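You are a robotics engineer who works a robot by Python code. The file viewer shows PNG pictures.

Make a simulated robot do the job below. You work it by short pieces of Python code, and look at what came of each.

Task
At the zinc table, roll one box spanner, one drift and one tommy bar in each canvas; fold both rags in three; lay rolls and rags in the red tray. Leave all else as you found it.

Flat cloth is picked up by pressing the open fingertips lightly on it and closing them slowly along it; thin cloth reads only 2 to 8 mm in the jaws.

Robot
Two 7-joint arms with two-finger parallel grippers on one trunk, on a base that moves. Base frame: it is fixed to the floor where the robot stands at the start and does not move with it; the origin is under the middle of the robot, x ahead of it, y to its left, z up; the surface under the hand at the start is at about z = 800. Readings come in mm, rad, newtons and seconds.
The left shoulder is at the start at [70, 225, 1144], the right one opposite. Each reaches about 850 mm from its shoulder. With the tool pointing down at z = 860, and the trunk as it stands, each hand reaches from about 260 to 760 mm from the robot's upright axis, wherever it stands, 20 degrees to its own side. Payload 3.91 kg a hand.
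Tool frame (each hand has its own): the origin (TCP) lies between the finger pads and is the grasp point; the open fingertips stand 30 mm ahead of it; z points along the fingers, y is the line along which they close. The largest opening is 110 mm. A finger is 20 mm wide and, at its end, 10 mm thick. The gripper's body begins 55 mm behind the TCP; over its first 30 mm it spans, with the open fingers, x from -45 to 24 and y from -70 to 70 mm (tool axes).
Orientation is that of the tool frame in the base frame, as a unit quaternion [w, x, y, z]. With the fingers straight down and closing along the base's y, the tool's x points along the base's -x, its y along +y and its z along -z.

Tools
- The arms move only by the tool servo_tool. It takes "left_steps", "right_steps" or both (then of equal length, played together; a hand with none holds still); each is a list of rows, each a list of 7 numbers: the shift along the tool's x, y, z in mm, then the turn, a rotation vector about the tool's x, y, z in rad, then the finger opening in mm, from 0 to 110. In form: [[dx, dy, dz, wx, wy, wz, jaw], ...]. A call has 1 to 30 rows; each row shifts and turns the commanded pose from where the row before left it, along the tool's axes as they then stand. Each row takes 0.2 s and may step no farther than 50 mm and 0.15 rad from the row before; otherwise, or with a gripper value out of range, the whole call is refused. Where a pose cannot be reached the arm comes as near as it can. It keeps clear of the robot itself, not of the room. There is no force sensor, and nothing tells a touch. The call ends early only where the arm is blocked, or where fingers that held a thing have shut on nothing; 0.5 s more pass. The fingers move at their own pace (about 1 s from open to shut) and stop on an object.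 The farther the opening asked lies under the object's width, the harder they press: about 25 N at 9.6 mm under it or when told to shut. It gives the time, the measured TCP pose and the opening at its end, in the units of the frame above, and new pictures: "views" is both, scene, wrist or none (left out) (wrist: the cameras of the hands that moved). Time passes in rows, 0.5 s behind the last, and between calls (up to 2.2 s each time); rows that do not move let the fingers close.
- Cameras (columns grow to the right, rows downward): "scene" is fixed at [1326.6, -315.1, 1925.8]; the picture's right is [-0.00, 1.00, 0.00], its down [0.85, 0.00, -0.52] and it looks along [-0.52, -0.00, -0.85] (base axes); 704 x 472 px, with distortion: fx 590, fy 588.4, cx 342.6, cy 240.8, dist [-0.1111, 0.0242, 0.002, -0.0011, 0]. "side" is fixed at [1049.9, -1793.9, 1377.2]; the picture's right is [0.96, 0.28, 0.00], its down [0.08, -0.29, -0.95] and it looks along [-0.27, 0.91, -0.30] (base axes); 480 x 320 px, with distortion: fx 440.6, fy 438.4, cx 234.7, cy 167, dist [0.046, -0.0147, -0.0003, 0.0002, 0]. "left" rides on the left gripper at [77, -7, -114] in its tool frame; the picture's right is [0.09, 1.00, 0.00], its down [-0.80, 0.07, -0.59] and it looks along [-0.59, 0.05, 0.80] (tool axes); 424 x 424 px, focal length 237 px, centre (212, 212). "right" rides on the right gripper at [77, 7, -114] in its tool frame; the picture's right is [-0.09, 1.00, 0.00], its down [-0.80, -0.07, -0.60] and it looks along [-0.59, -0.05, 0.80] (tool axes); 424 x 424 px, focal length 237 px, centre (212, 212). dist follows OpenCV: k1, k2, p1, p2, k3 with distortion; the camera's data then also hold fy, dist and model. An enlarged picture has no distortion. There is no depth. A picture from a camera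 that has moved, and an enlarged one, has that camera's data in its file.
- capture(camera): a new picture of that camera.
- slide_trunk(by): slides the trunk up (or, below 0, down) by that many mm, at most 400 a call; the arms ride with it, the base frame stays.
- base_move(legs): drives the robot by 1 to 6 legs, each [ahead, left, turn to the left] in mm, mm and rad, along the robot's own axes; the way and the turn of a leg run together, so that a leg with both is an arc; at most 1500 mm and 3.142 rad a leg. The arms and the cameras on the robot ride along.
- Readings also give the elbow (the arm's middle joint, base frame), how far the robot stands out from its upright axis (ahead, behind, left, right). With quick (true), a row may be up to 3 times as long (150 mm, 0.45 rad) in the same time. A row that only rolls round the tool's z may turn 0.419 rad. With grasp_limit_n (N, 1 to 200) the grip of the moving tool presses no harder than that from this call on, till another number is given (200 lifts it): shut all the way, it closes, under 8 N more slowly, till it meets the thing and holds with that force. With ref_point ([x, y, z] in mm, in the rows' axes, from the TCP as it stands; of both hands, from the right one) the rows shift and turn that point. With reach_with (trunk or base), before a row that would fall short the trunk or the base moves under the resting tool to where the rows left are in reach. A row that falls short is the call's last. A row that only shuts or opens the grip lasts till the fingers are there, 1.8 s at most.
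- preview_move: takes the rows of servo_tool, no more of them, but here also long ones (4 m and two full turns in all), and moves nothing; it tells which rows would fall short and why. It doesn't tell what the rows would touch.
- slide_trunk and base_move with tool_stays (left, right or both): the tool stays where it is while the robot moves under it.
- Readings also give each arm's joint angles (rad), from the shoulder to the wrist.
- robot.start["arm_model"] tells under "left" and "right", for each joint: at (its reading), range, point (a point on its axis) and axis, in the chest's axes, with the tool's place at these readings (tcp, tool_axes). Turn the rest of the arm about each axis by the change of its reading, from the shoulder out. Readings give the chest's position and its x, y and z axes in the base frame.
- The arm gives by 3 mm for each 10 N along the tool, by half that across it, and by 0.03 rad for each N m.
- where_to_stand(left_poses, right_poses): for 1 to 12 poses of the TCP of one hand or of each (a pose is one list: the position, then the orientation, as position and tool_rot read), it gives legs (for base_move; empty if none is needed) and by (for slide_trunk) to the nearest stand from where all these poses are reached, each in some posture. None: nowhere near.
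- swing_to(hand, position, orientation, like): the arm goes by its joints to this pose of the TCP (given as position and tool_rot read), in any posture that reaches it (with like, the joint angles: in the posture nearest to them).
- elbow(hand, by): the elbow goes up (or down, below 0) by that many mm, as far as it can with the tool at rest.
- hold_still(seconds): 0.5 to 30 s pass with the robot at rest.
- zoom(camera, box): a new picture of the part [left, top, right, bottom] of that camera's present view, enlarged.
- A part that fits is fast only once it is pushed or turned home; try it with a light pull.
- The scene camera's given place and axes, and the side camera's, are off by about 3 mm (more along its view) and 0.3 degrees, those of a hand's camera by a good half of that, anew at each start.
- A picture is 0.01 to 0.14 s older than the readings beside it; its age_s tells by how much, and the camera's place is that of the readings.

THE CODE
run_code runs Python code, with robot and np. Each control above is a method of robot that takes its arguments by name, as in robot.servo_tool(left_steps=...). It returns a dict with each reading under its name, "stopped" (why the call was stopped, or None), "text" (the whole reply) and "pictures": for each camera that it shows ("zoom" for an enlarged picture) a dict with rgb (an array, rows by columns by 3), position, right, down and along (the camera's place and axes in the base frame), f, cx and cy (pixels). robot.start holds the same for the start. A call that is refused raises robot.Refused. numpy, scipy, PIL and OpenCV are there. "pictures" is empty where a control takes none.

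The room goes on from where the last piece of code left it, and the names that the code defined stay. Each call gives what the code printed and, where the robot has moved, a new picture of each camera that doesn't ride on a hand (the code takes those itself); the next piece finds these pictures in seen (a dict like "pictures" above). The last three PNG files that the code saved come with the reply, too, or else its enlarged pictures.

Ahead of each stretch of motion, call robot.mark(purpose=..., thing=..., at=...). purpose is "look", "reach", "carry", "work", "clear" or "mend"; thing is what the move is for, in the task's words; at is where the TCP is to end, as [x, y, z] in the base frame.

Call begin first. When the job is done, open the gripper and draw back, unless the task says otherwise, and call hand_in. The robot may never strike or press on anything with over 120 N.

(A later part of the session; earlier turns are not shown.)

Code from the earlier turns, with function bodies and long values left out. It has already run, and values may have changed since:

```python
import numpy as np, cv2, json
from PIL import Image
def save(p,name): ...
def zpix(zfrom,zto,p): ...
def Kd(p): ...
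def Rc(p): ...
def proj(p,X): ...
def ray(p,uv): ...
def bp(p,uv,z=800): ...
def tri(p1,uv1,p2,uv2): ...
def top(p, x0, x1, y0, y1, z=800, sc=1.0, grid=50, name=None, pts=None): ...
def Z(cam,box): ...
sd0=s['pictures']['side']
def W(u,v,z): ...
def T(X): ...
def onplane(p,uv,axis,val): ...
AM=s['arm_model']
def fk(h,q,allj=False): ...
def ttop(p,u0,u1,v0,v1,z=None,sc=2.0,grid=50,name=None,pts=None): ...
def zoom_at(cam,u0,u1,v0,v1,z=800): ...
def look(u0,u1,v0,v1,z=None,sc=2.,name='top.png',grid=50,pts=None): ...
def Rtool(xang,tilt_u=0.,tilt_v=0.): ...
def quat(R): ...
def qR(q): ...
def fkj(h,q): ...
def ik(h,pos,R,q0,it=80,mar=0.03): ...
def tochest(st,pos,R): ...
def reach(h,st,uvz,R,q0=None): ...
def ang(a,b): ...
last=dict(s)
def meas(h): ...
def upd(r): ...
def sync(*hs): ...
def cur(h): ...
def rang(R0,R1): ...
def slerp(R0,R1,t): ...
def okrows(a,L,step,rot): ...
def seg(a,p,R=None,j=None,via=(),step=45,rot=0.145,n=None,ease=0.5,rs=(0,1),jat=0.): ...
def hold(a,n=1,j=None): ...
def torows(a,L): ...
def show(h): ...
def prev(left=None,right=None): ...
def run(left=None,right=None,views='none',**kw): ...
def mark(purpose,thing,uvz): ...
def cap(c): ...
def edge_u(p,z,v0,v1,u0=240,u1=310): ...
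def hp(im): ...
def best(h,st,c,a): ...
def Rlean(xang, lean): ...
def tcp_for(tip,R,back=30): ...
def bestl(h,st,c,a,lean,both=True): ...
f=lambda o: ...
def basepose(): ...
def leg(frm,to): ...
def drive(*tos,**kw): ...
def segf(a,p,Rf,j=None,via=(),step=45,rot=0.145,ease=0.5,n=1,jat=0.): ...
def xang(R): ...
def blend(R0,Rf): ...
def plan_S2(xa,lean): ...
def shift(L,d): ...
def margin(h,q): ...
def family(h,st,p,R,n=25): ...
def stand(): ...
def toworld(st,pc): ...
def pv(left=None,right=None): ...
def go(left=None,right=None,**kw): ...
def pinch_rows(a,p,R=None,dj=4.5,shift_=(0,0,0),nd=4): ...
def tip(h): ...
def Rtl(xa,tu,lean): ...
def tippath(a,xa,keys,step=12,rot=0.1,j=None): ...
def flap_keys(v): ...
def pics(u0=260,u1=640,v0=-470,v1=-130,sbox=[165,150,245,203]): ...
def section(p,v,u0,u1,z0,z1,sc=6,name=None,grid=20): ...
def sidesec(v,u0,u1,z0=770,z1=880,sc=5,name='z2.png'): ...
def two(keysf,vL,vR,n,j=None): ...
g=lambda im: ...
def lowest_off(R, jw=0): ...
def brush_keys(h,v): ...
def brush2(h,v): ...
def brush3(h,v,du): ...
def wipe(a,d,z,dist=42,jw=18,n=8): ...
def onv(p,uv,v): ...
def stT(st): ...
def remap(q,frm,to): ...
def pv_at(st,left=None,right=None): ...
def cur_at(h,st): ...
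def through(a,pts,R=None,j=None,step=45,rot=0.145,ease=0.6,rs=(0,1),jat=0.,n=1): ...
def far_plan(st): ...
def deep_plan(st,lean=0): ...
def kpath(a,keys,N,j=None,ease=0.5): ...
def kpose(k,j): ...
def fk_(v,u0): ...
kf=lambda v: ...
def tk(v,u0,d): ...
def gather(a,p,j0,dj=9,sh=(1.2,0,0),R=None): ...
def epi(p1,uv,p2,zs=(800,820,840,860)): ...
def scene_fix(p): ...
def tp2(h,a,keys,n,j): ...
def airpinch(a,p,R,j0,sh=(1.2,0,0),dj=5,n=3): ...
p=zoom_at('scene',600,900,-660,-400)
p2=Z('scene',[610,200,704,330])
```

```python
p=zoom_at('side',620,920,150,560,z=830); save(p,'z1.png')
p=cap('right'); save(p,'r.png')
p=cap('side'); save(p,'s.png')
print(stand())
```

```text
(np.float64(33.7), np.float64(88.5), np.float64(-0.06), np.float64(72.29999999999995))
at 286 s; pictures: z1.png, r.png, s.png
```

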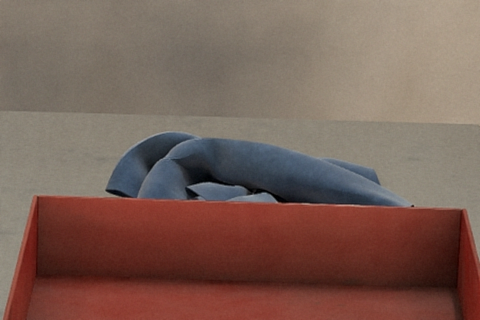

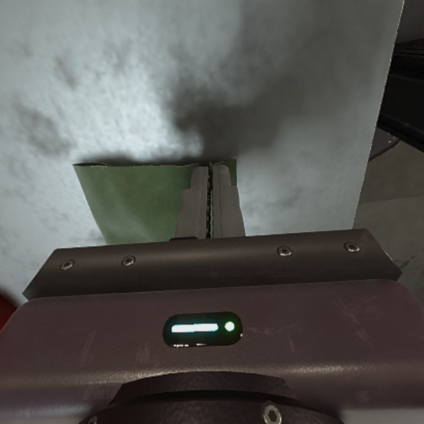

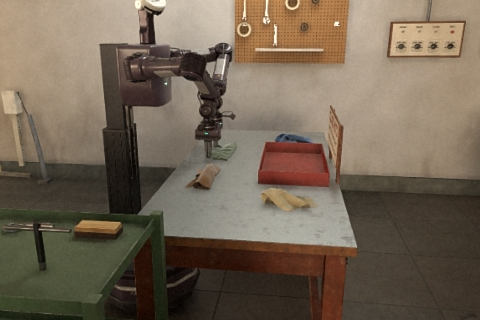

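```python
show('left');show('right')
for h in ('left','right'):
    m=robot.start['arm_model'][h]
    print(h,[np.round(j['range'],2).tolist() for j in m['joints']] if 'joints' in m else m.keys())
```

```text
left uvz [382.9 184.1 839.4] err [-0.1  0.1 -0.6] rerr 0.003 w 2.0 q [ 1.74  0.44 -2.17  2.08 -1.03 -0.11 -0.09]
right uvz [381.2 -14.1 839.6] err [-0.8 -0.1 -0.4] rerr 0.008 w 1.8 q [ 1.7   0.51 -2.13  2.1  -1.08 -0.14  1.61]
left dict_keys(['at', 'range', 'point', 'axis', 'slides', 'tcp', 'tool_axes', '_p', '_a', '_K', '_K2', '_t', '_R', '_r'])
right dict_keys(['at', 'range', 'point', 'axis', 'slides', 'tcp', 'tool_axes', '_p', '_a', '_K', '_K2', '_t', '_R', '_r'])
at 286 s; pictures: none, as the robot has not moved
```

```python
print(AM['left']['_r'].round(2))
aL,aR=cur('left'),cur('right')
L=hold(aL,1,18); Rr=hold(aR,1,18)
L+=hold(L[-1],1); Rr+=hold(Rr[-1],1)
L2=through(L[-1],[(383,184,852),(385,186,890),(420,200,960),(470,215,1000)],Rtool(0,10),26,step=35,rs=(0.3,1),jat=0.4,n=12)
R2=through(Rr[-1],[(381,-14,852),(383,-14,890),(420,-25,960),(470,-45,1000)],Rtool(340,10),26,step=35,rs=(0.25,1),jat=0.4,n=12)
print(len(L2),len(R2))
n=max(len(L2),len(R2))
L2=through(L[-1],[(383,184,852),(385,186,890),(420,200,960),(470,215,1000)],Rtool(0,10),26,step=35,rs=(0.3,1),jat=0.4,n=n)
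print(pv(L+L2,Rr+R2))
```

```text
[[-1.15  2.97]
 [-0.4   2.57]
 [-2.57  2.57]
 [ 0.03  2.51]
 [-1.47  1.47]
 [-2.01  2.01]
 [-3.    3.  ]]
12 13
every row is in reach
at 286 s; pictures: scene, side
```

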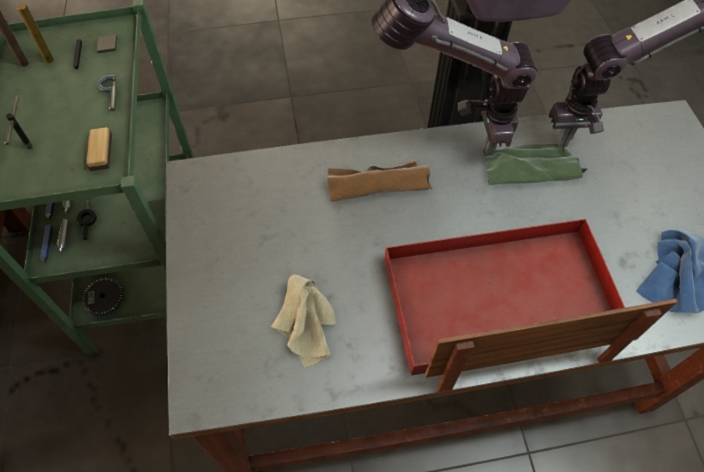

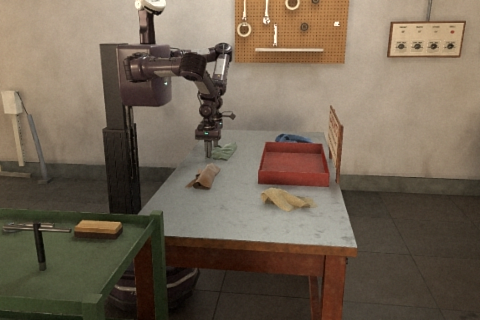

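```python
L2=through(L[-1],[(383,184,852),(385,186,890),(420,200,950),(480,225,985)],Rtool(0,15),26,step=35,rs=(0.3,1),jat=0.4,n=13)
R2=through(Rr[-1],[(381,-14,852),(383,-14,890),(420,-25,950),(480,-45,985)],Rtool(340,15),26,step=35,rs=(0.25,1),jat=0.4,n=13)
mark('clear','green canvas',(480,225,985))
go(L+L2,Rr+R2)
look(300,620,-120,280,z=810,sc=2.2,name='top.png')
sidesec(-40,330,560)
```

```text
left uvz [478.9 225.5 984.1] err [-1.1  0.5 -0.9] rerr 0.001 w 25.9 q [ 2.08  0.66 -2.05  2.14 -1.19 -0.01 -0.13]
right uvz [479.4 -44.7 985.5] err [-0.6  0.3  0.5] rerr 0.002 w 25.7 q [ 2.14  0.64 -2.11  2.14 -1.15  0.02  0.22]
at 291 s; pictures: scene, side, top.png, z2.png
```

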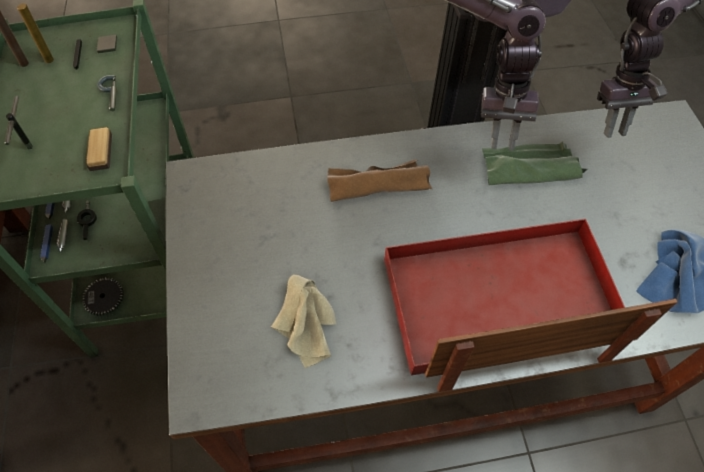

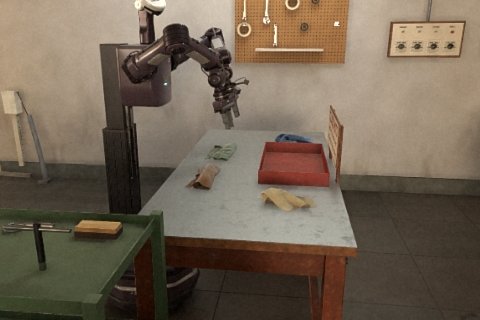

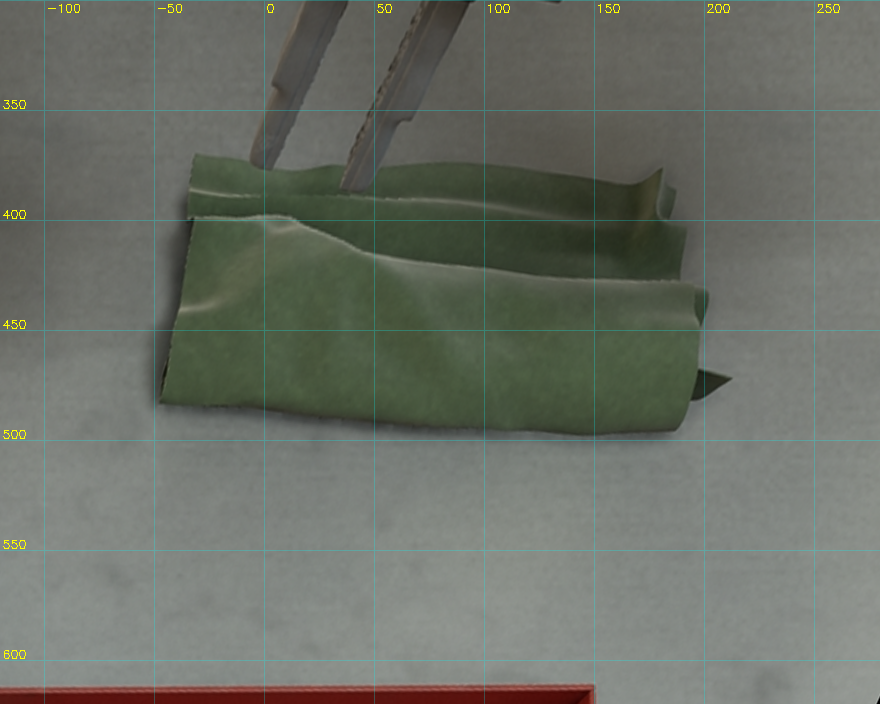

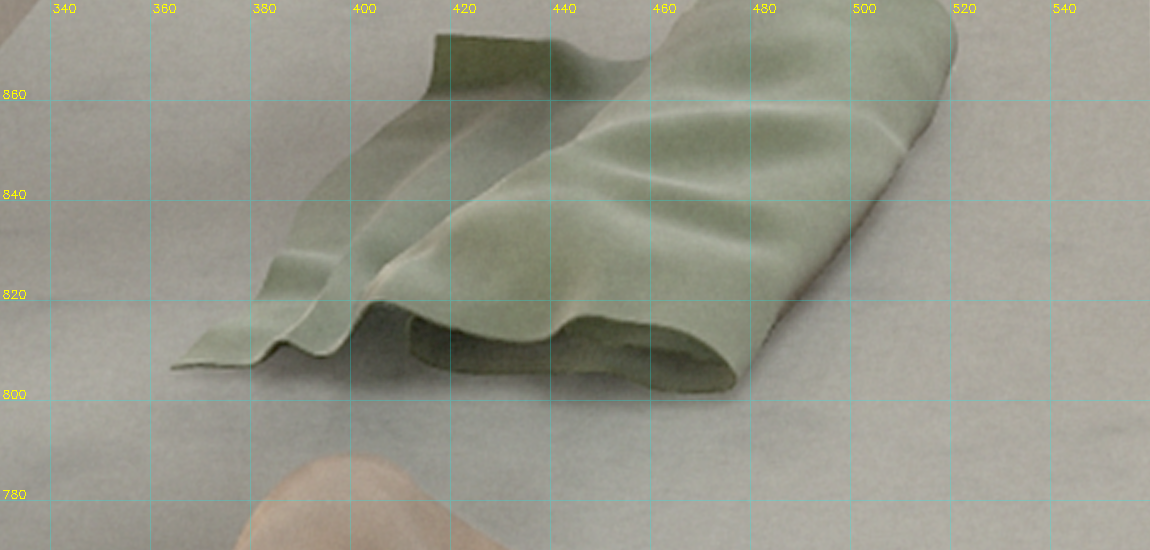

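```python
st=(135,262,0,72)
aL,aR=cur_at('left',st),cur_at('right',st)
print(aL[0],aR[0])
L=seg(aL,(665,410,985),Rtool(0,28),step=35,n=5); Rr=seg(aR,(660,200,985),Rtool(350,28),step=35,n=5)
print(pv_at(st,L,Rr))
for p_,R_ in (((805,205,830),Rtool(0)),((805,205,830),Rtool(315)),((450,250,830),Rtool(0)),((450,250,1100),Rtool(0)),((600,250,1150),Rtool(0)),((750,250,1150),Rtool(0))):
    print(p_,pv_at(st,None,Rr+seg(Rr[-1],p_,R_))[:300])
for p_,R_ in (((860,420,830),Rtool(0)),((450,530,830),Rtool(0)),((450,530,1100),Rtool(0)),((600,530,1150),Rtool(0)),((750,530,1150),Rtool(0))):
    print(p_,pv_at(st,L+seg(L[-1],p_,R_))[:300])
```

```text
[581.15681285 398.96728934 985.6       ] [581.43955614 128.96743738 985.6       ]
every row is in reach
(805, 205, 830) right hand would fall short: row 11 (row 11: joint 3 at its end (1 is at the shoulder); short by 15.0 mm and 0.052 rad; another posture of the arm reaches the last pose; with reach_with the robot looks for a place from which the rows are in reach)
(805, 205, 830) right hand would fall short: row 11 (row 11: joint 3 at its end (1 is at the shoulder); short by 17.0 mm and 0.087 rad; another posture of the arm reaches the last pose; with reach_with the robot looks for a place from which the rows are in reach)
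(450, 250, 830) every row is in reach
(450, 250, 1100) every row is in reach
(600, 250, 1150) every row is in reach
(750, 250, 1150) right hand would fall short: row 11 (row 11: joint 3 at its end (1 is at the shoulder); short by 6.0 mm and 0.017 rad; the last pose is in reach with the trunk moved by 50.0 mm; with reach_with the robot looks for a place from which the rows are in reach)
(860, 420, 830) left hand would fall short: row 11, 12 (row 11: joint 3 at its end (1 is at the shoulder); short by 13.0 mm and 0.017 rad; the last pose is in reach with the trunk moved by -100.0 mm; with reach_with the robot looks for a place from which the rows are in reach)
(450, 530, 830) every row is in reach
(450, 530, 1100) every row is in reach
(600, 530, 1150) every row is in reach
(750, 530, 1150) every row is in reach
at 291 s; pictures: scene, side
```

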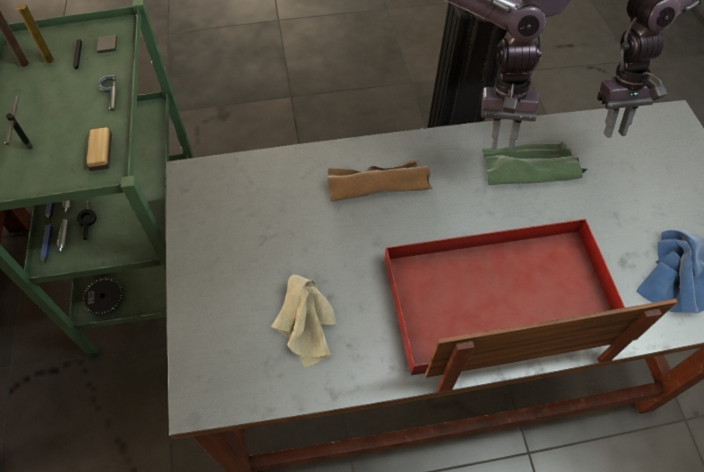

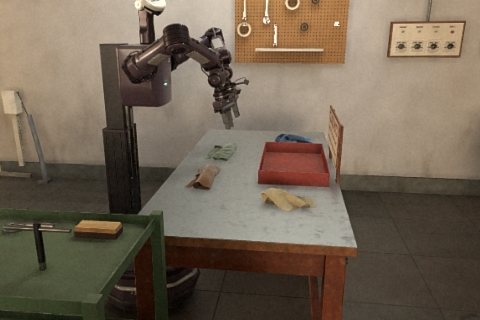

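```python
def chk(st,h,pts,first=None):
    a=cur_at(h,st); out=[]
    L0=seg(a,*first,step=35) if first else []
    for p_,R_ in pts:
        L=L0+seg(L0[-1] if L0 else a,p_,R_)
        t=pv_at(st,L if h=='left' else None,L if h=='right' else None)
        out.append('ok' if 'every row' in t else t[t.find('(')+1:][:70])
    return out
for st in ((230,215,8,72),(200,225,6,72),(230,215,0,72)):
    print(st,cur_at('left',st)[0].round(),cur_at('right',st)[0].round())
    print(' R',chk(st,'right',(((805,205,830),Rtool(0)),((805,205,830),Rtool(300)),((520,240,830),Rtool(0)),((520,240,1100),Rtool(0)),((650,240,1150),Rtool(0)),((820,240,1150),Rtool(0)),((840,240,830),Rtool(0)))))
    print(' L',chk(st,'left',(((880,420,830),Rtool(0)),((520,520,830),Rtool(0)),((520,520,1100),Rtool(0)),((650,520,1150),Rtool(0)),((820,520,1150),Rtool(0)),((840,520,830),Rtool(0)))))
```

```text
(230, 215, 8, 72) [653. 413. 986.] [691. 145. 986.]
 R ['ok', 'ok', 'ok', 'ok', 'ok', 'ok', 'ok']
 L ['row 8: joint 3 at its end (1 is at the shoulder); short by 10.0 mm and', 'ok', 'ok', 'ok', 'ok', 'ok']
(200, 225, 6, 72) [629. 408. 986.] [658. 139. 986.]
 R ['ok', 'ok', 'ok', 'ok', 'ok', 'ok', 'ok']
 L ['row 8: joint 3 at its end (1 is at the shoulder); short by 6.0 mm and ', 'ok', 'ok', 'ok', 'row 8: joint 3, 5 at its end (1 is at the shoulder); short by 11.0 mm ', 'ok']
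(230, 215, 0, 72) [676. 352. 986.] [676.  82. 986.]
 R ['ok', 'ok', 'ok', 'ok', 'ok', "row 8: the arm would meet the robot's body; short by 8.0 mm and 0.017 ", 'ok']
 L ['ok', 'ok', 'row 7: joint 1, 4, 5 at its end (1 is at the shoulder); short by 22.0 ', 'ok', 'ok', 'ok']
at 291 s; pictures: scene, side
```

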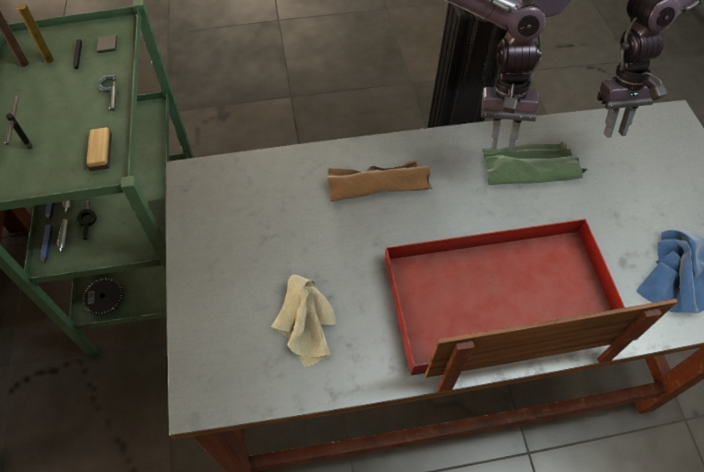

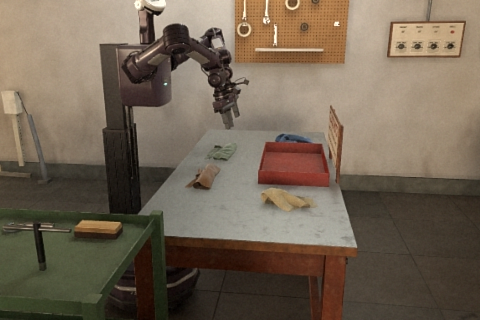

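```python
mark('reach','blue rag',(660,398,986))
drive((228,215,6))
pl=cap('left'); pr=cap('right'); save(pl,'l.png'); save(pr,'r.png')
```

```text
base (np.float64(231.4), np.float64(217.5), np.float64(5.67)) None
left uvz [657.7 394.9 984.3] err [0. 0. 0.] rerr 0.000 w 25.9 q [ 2.08  0.66 -2.05  2.14 -1.2  -0.01 -0.13]
right uvz [685.7 126.1 985.1] err [0. 0. 0.] rerr 0.000 w 25.7 q [ 2.14  0.64 -2.11  2.14 -1.15  0.02  0.22]
at 293 s; pictures: scene, side, l.png, r.png
```

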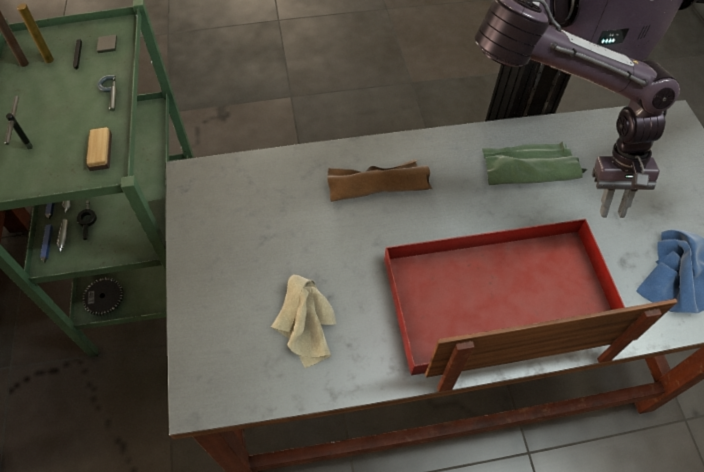

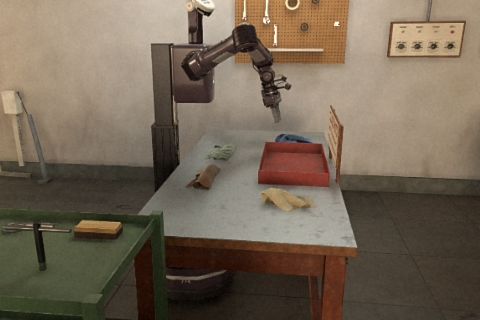

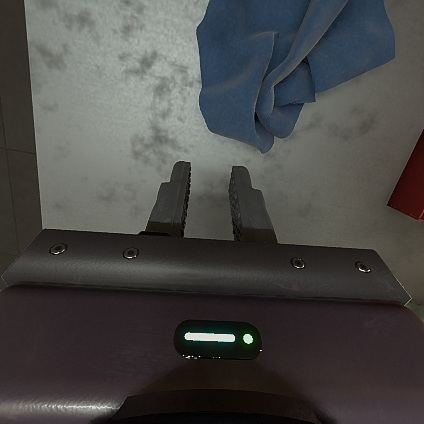

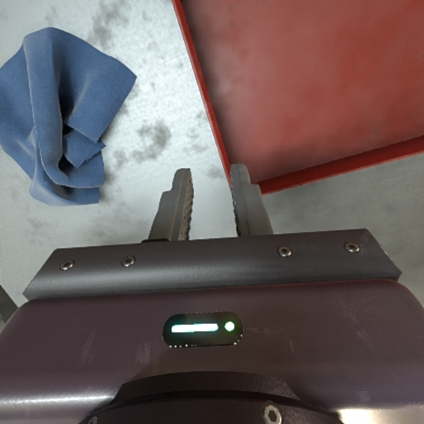

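```python
zl=Z('left',[180,0,410,170]); zr=Z('right',[0,15,160,215])
Image.fromarray(g(zl['rgb'])).save('z1.png') if callable(g) else None
save(zr,'z2.png')
ttop(zr,630,920,170,470,805,3,50,'top.png')
```

```text
at 293 s; pictures: z1.png, z2.png, top.png
```

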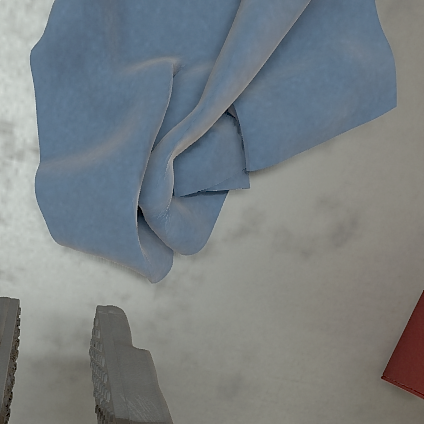

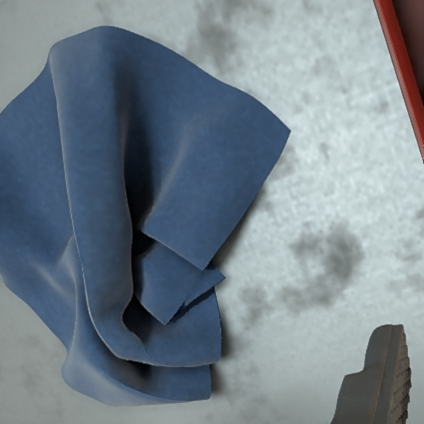

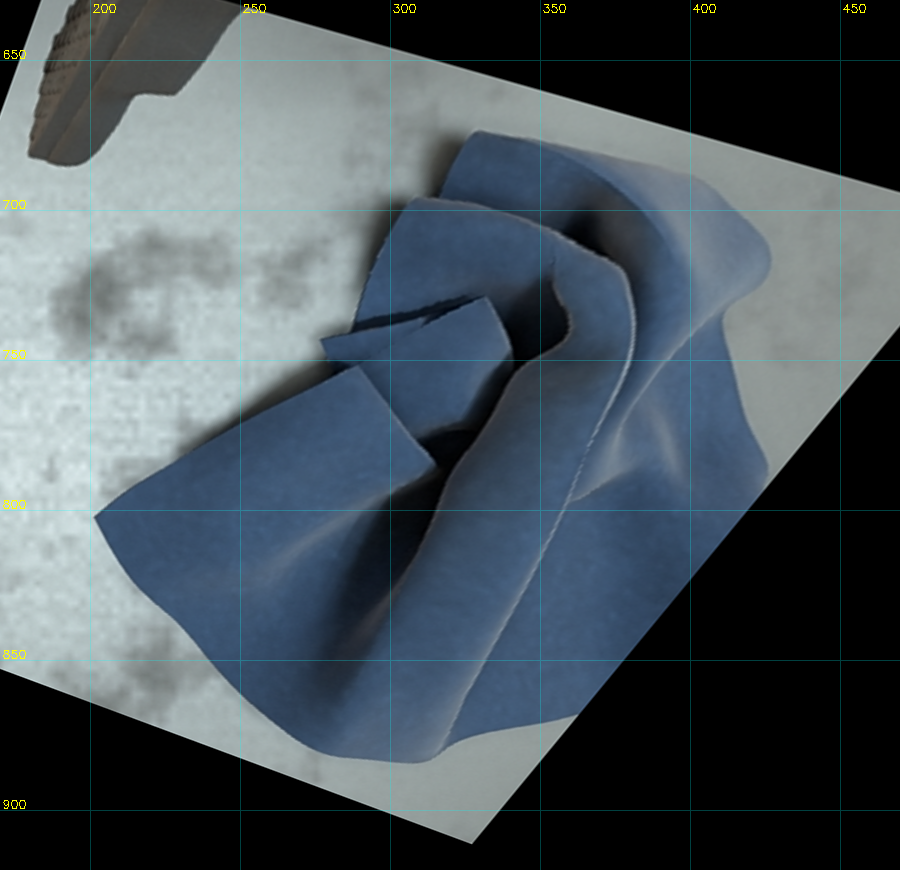

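```python
q=dict(zl); q['rgb']=g(zl['rgb']); ttop(q,630,920,170,470,805,3,50,'top.png')
ps=Z('scene',[620,210,704,325]); ttop(scene_fix(ps),630,920,170,470,805,3,50,'z1.png')
c=proj(sd0,[W(u,v,z) for u in (780,920) for v in (300,470) for z in (800,860)]); pz=Z('side',[c[:,0].min(),c[:,1].min(),c[:,0].max()+1,c[:,1].max()+1]); 
section(pz,410,760,920,780,880,6,'z2.png')
```

```text
at 293 s; pictures: top.png, z1.png, z2.png
```

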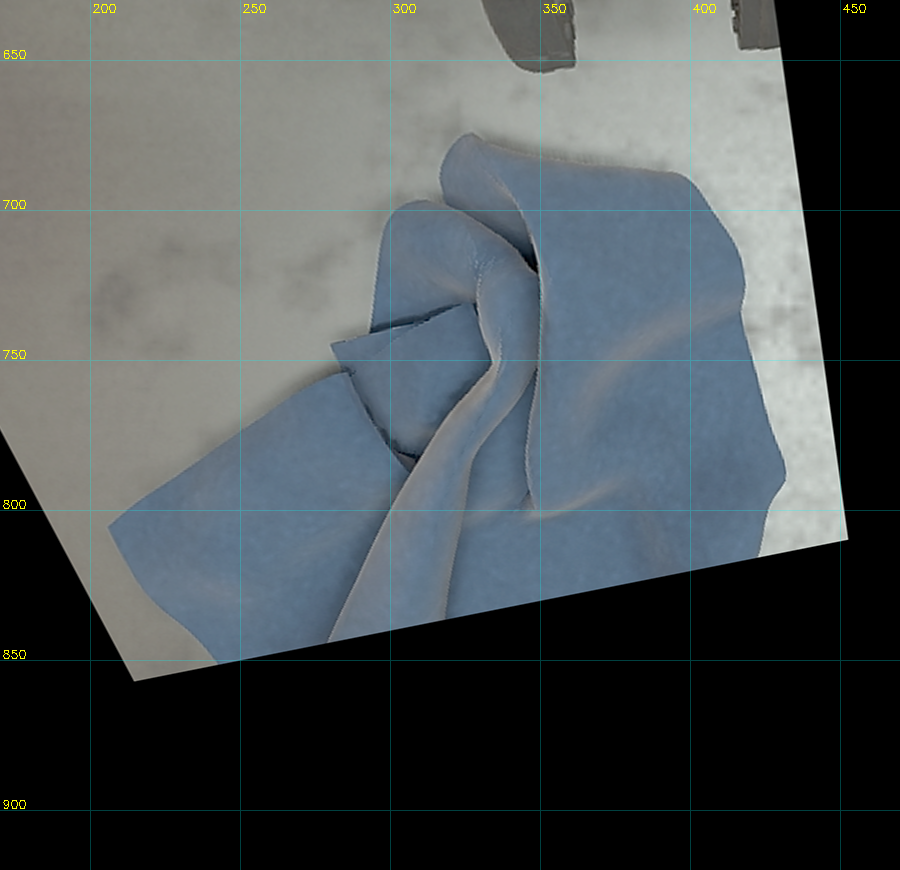

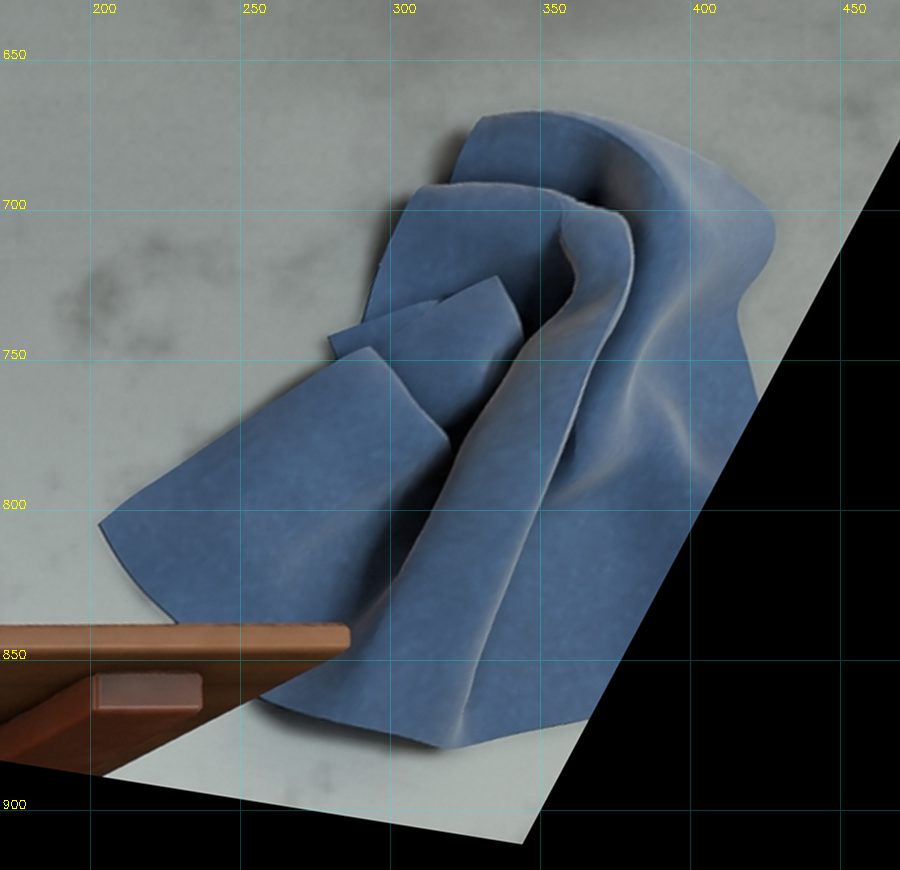

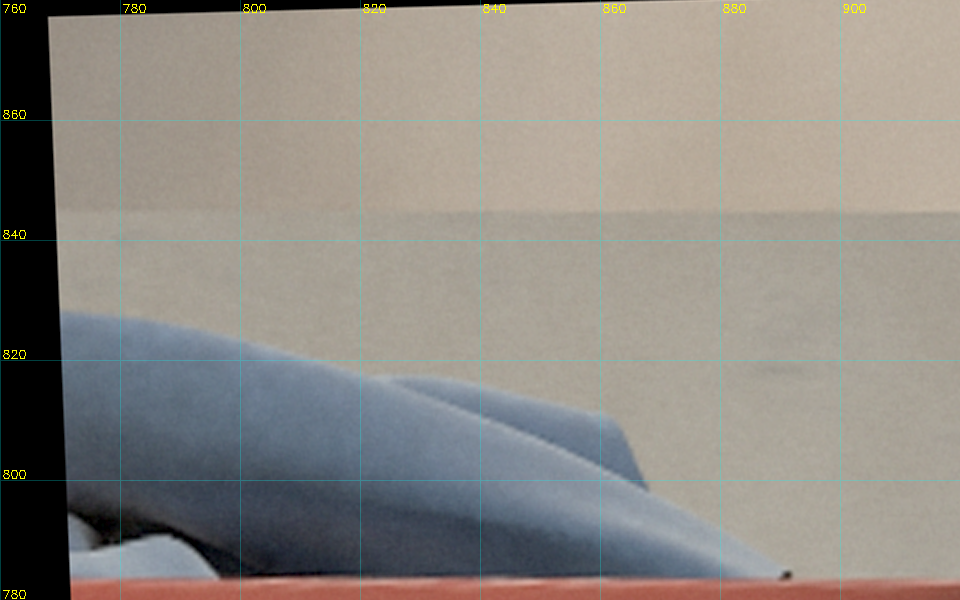

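```python
aL,aR=cur('left'),cur('right')
L=seg(aL,(838,410,905),Rtool(0,8),26,via=[(780,405,985)],step=35,n=8); Rr=seg(aR,(808,218,905),Rtool(312,0),26,via=[(770,195,985)],step=35,n=8)
print(len(L),len(Rr)); print(pv(L,Rr))
print(pv(L+seg(L[-1],(852,410,829),Rtool(10,0)),Rr+seg(Rr[-1],(812,220,829))))
```

```text
8 8
every row is in reach
every row is in reach
at 293 s; pictures: scene, side
```

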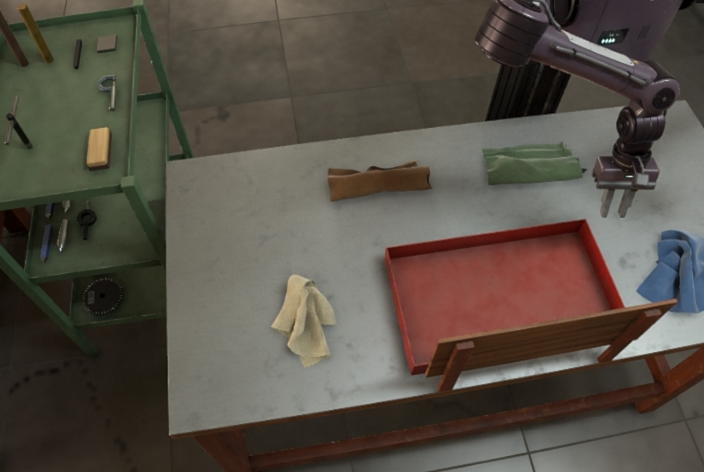

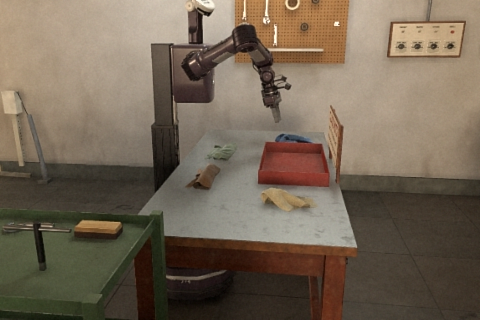

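```python
mark('reach','blue rag',(838,410,905))
go(L,Rr)
pl=cap('left'); pr=cap('right')
zl=Z('left',[110,20,330,240]); zr=Z('right',[110,20,330,240])
q=dict(zl); q['rgb']=g(zl['rgb']); Image.fromarray(q['rgb']).save('z1.png'); ttop(q,790,910,350,480,803,6,20,'top.png')
ttop(zr,750,870,160,290,801,6,20,'z2.png')
```

```text
left uvz [838.3 410.2 904.7] err [ 0.3  0.2 -0.3] rerr 0.004 w 25.9 q [ 1.79  0.27 -2.18  1.18 -1.03  0.3  -0.71]
right uvz [809.8 218.  905. ] err [1.8 0.  0. ] rerr 0.002 w 25.7 q [ 1.76  0.12 -2.09  1.14 -1.18  0.37  0.41]
at 296 s; pictures: scene, side, z1.png, top.png, z2.png
```

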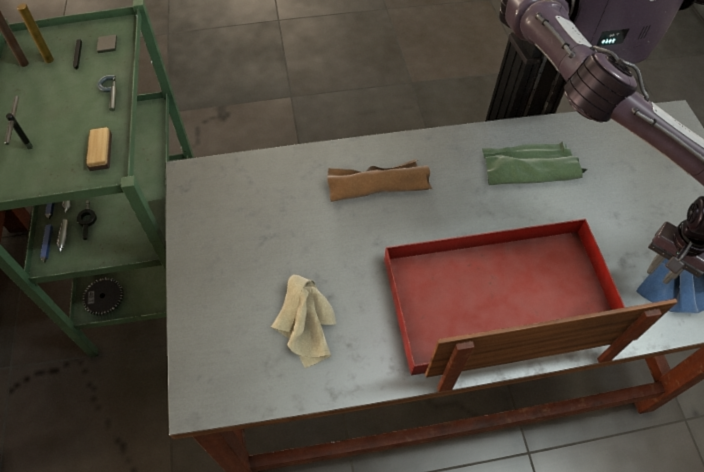

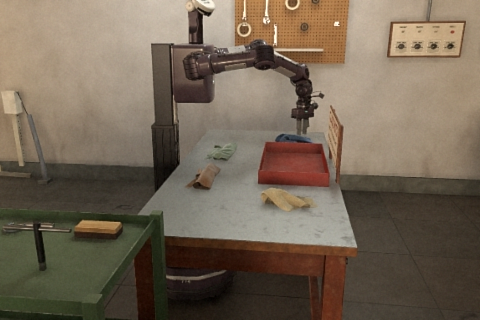

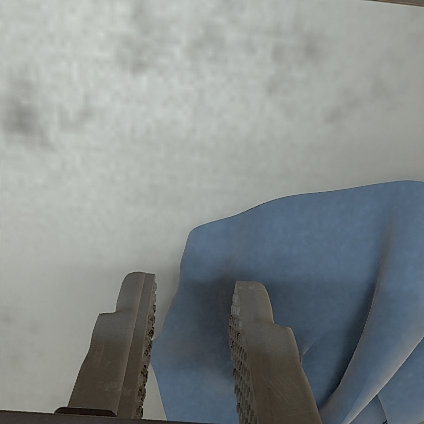

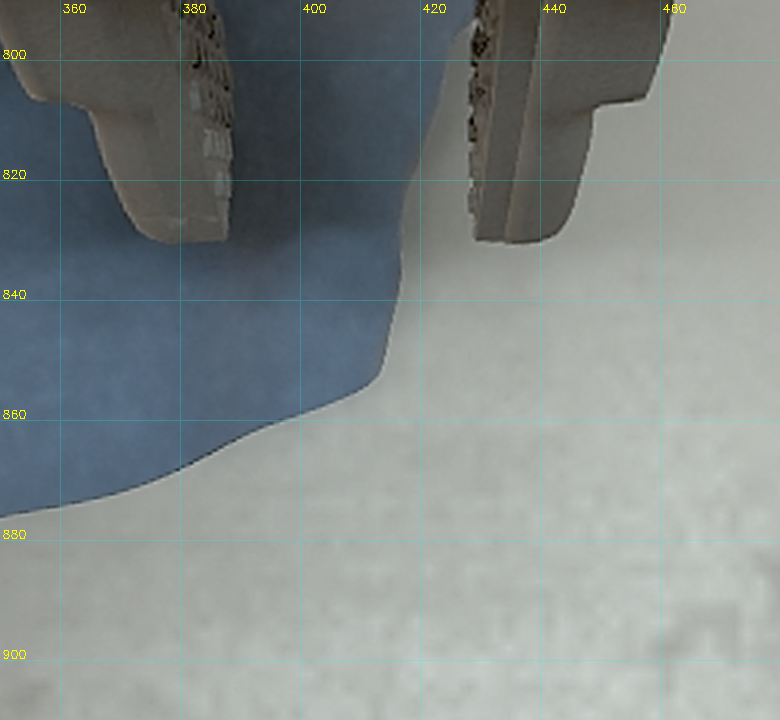

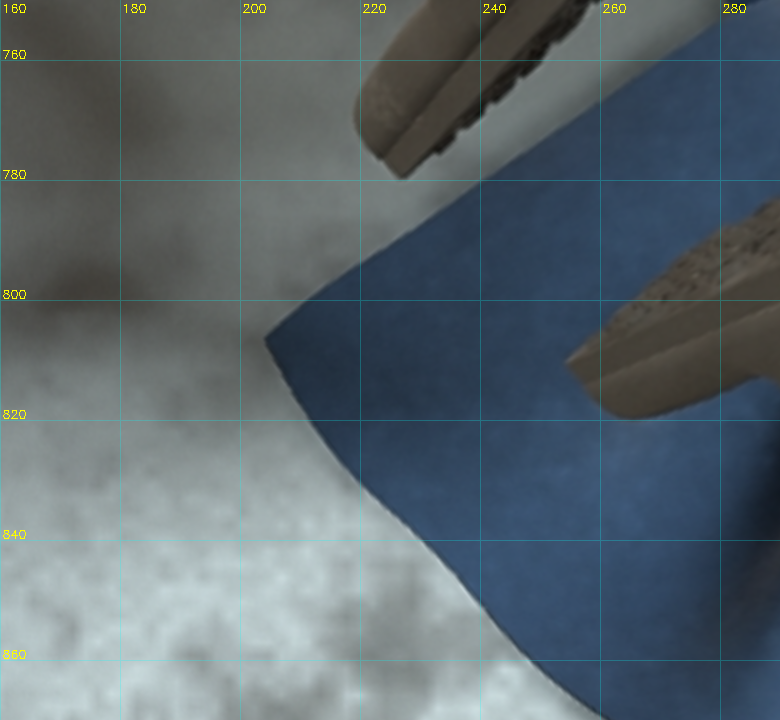

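```python
z=Z('left',[175,105,265,195]); Image.fromarray(g(z['rgb'])).save('z1.png')
Image.fromarray(g(pl['rgb'])).resize((848,848),Image.LANCZOS).save('l.png')
Image.fromarray(g(pr['rgb'])).resize((848,848),Image.LANCZOS).save('r.png')
```

```text
at 296 s; pictures: z1.png, l.png, r.png
```

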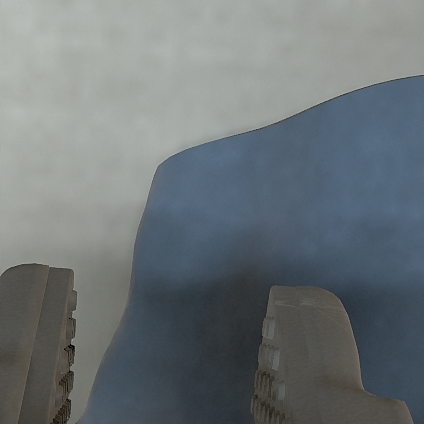

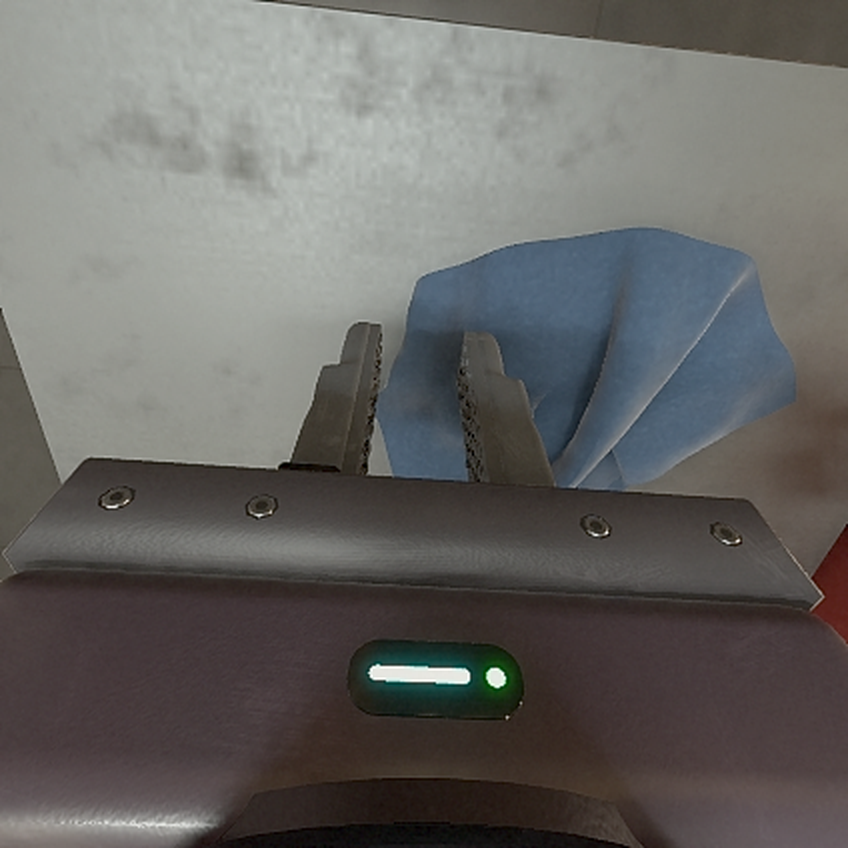

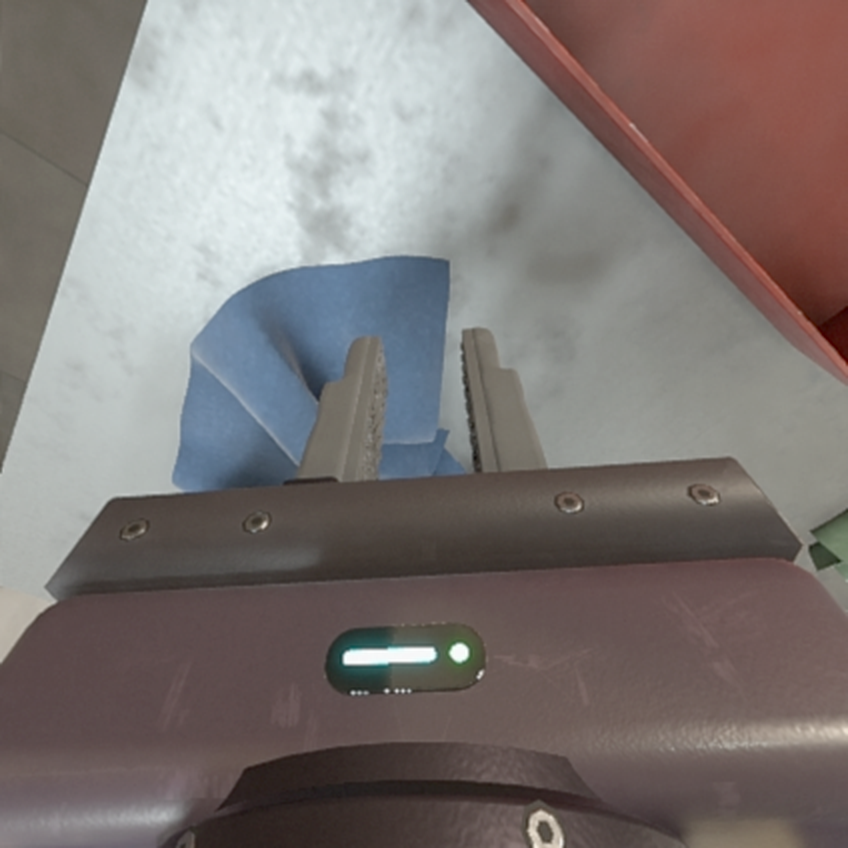

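```python
aL=cur('left')
RE=Rtool(18)
L=seg(aL,(859,379,845),RE,24,via=[(856,384,885)],step=25,n=4)
L+=pinch_rows(L[-1],(859,379,829.3),RE,dj=4,nd=3)
L2=through(L[-1],[(858,384,850),(850,410,900),(845,420,930)],Rtool(10),0,step=22,n=7)
print(len(L),pv(L+L2))
```

```text
16 every row is in reach
at 296 s; pictures: scene, side
```

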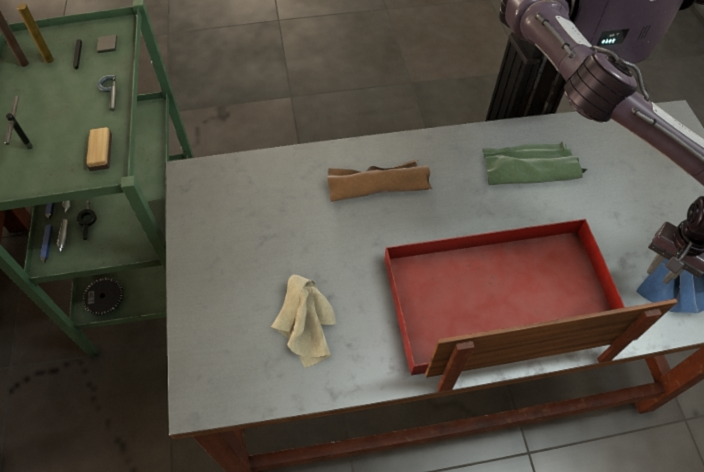

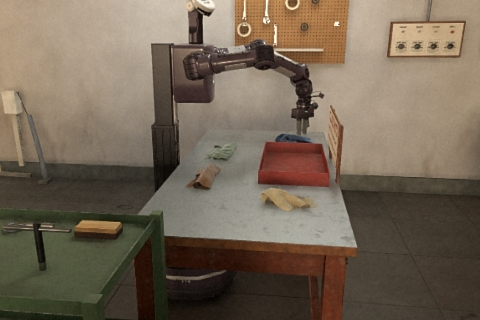

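```python
aL,aR=cur('left'),cur('right')
L=seg(aL,(859,379,845),RE,24,via=[(852,398,870)],step=25,n=4)
Rr=seg(aR,(806,203,912),n=3)
L+=pinch_rows(L[-1],(859,379,829.3),RE,dj=4,nd=3)
mark('reach','blue rag',(859,379,829.3))
go(L,Rr)
L2=through(cur('left'),[(858,386,850),(850,412,900),(845,420,930)],Rtool(10),0,step=22,n=7)
mark('work','blue rag',(845,420,930))
go(L2)
pl=cap('left'); pr=cap('right')
Image.fromarray(g(pl['rgb'])).resize((848,848),Image.LANCZOS).save('l.png')
Image.fromarray(g(pr['rgb'])).resize((848,848),Image.LANCZOS).save('r.png')
sidesec(410,680,930,780,960,4)
```

```text
left uvz [862.5 378.3 831.3] err [ 3.5 -0.7  2. ] rerr 0.003 w 0.0 q [ 1.49 -0.12 -2.33  0.45 -1.1   0.61 -0.61]
right uvz [806.3 202.7 911.7] err [ 0.3 -0.3 -0.3] rerr 0.002 w 25.7 q [ 1.78  0.17 -2.08  1.2  -1.19  0.35  0.41]
left uvz [845.1 420.5 929.2] err [ 0.1  0.5 -0.8] rerr 0.003 w 0.0 q [ 1.77  0.16 -2.17  0.9  -1.23  0.49 -0.72]
at 304 s; pictures: scene, side, l.png, r.png, z2.png
```

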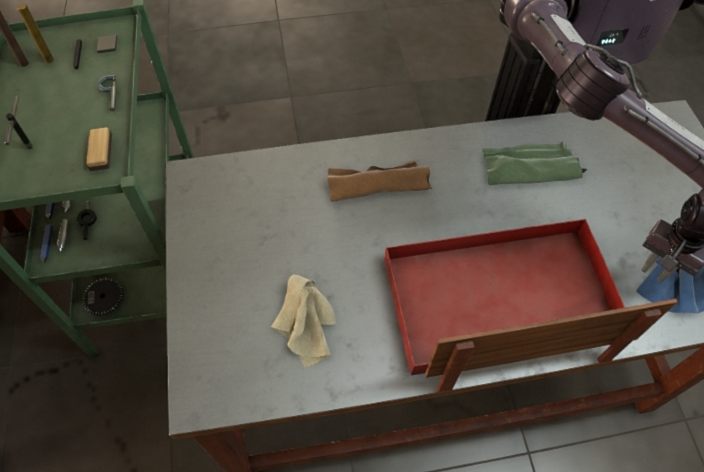

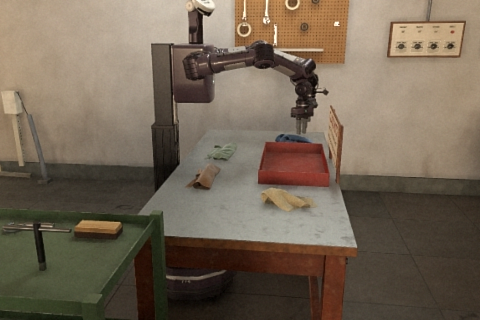

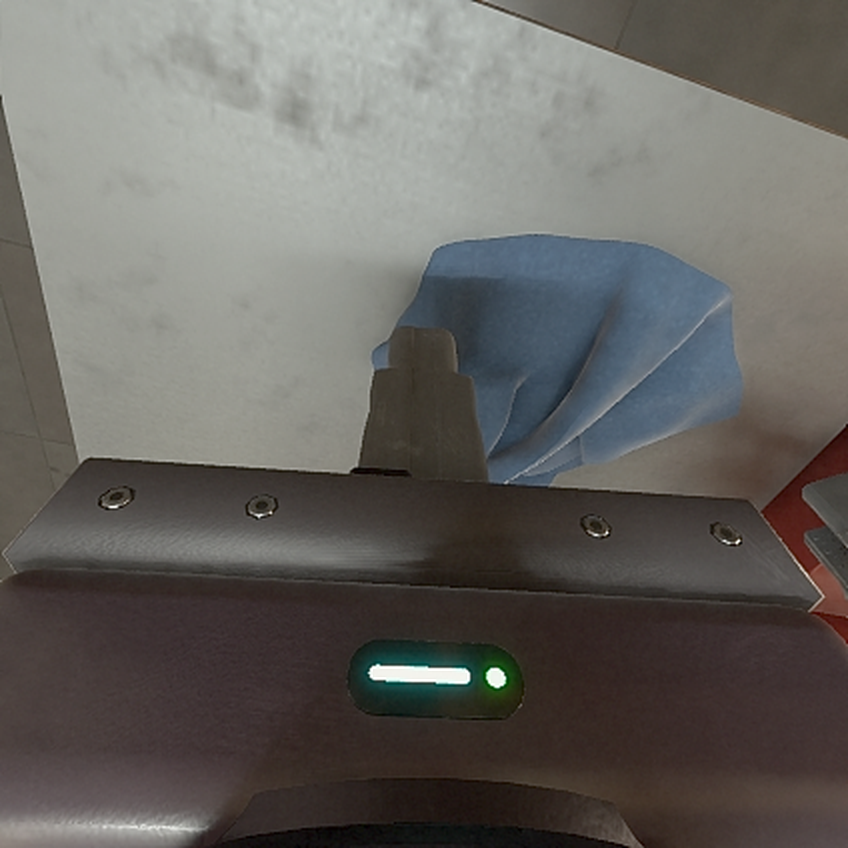

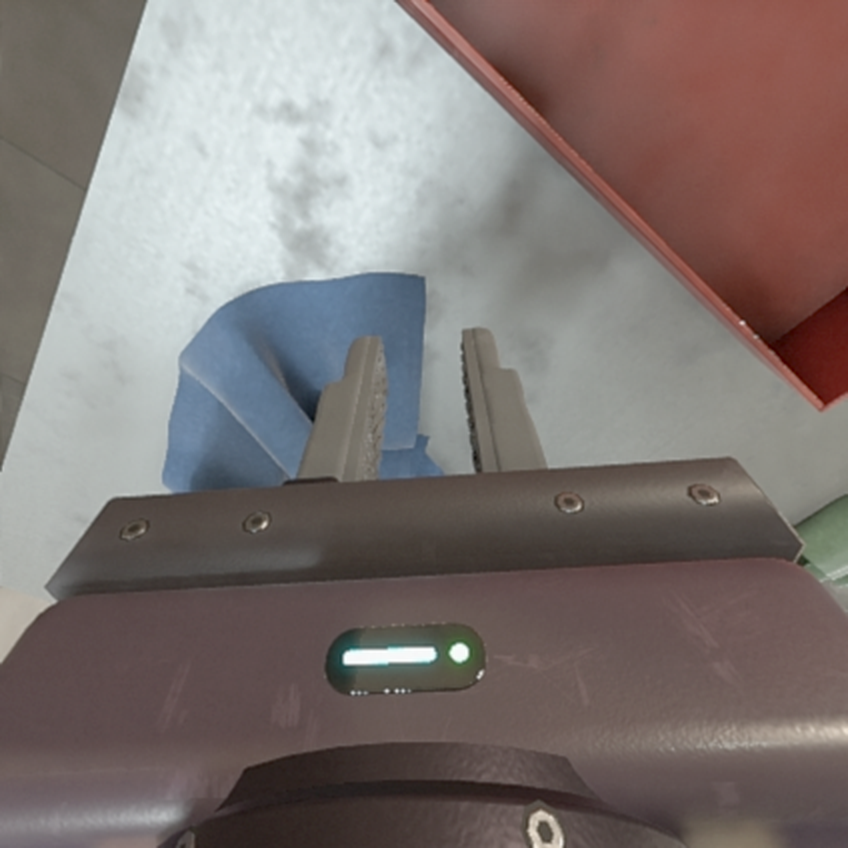

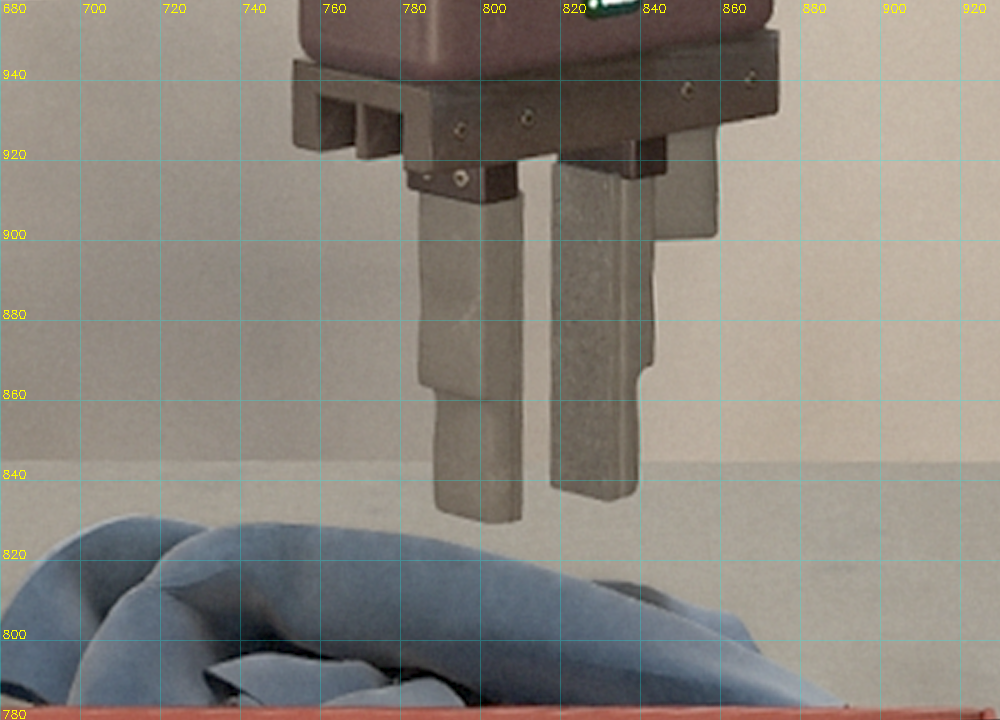

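```python
zl2=Z('left',[150,50,380,260]); q=dict(zl2); q['rgb']=g(zl2['rgb']); ttop(q,790,910,330,460,803,6,20,'top.png')
print(last['text'][:1500])
```

```text
clock: 303.7
left_position: [766.2, 551.3, 929.2]
left_tool_rot: [0.0, 0.986, 0.169, 0.0]
left_width: 0.0
left_joint angles: [1.768, 0.161, -2.168, 0.904, -1.225, 0.492, -0.721]
left_elbow: [477.0, 594.0, 1263.0]
right_position: [763.3, 330.8, 911.9]
right_tool_rot: [0.002, 0.944, -0.331, -0.001]
right_width: 25.7
right_joint angles: [1.777, 0.175, -2.08, 1.203, -1.194, 0.353, 0.412]
right_elbow: [610.0, 95.0, 1267.0]
left joints allow a turn about the tool's z of: [2.443, -3.84]
trunk travel left (down, up): [-711.0, 229.0]
robot x, y, heading: [193.3, 251.9, 0.261]
stands out: [740.0, 260.0, 340.0, 340.0]
chest position: [197.5, 253.2, 1215.4]
chest axes: [[0.9659, 0.259, -0.0055], [-0.259, 0.9659, -0.0002], [0.0053, 0.0016, 1.0]]
at 304 s; pictures: top.png
```

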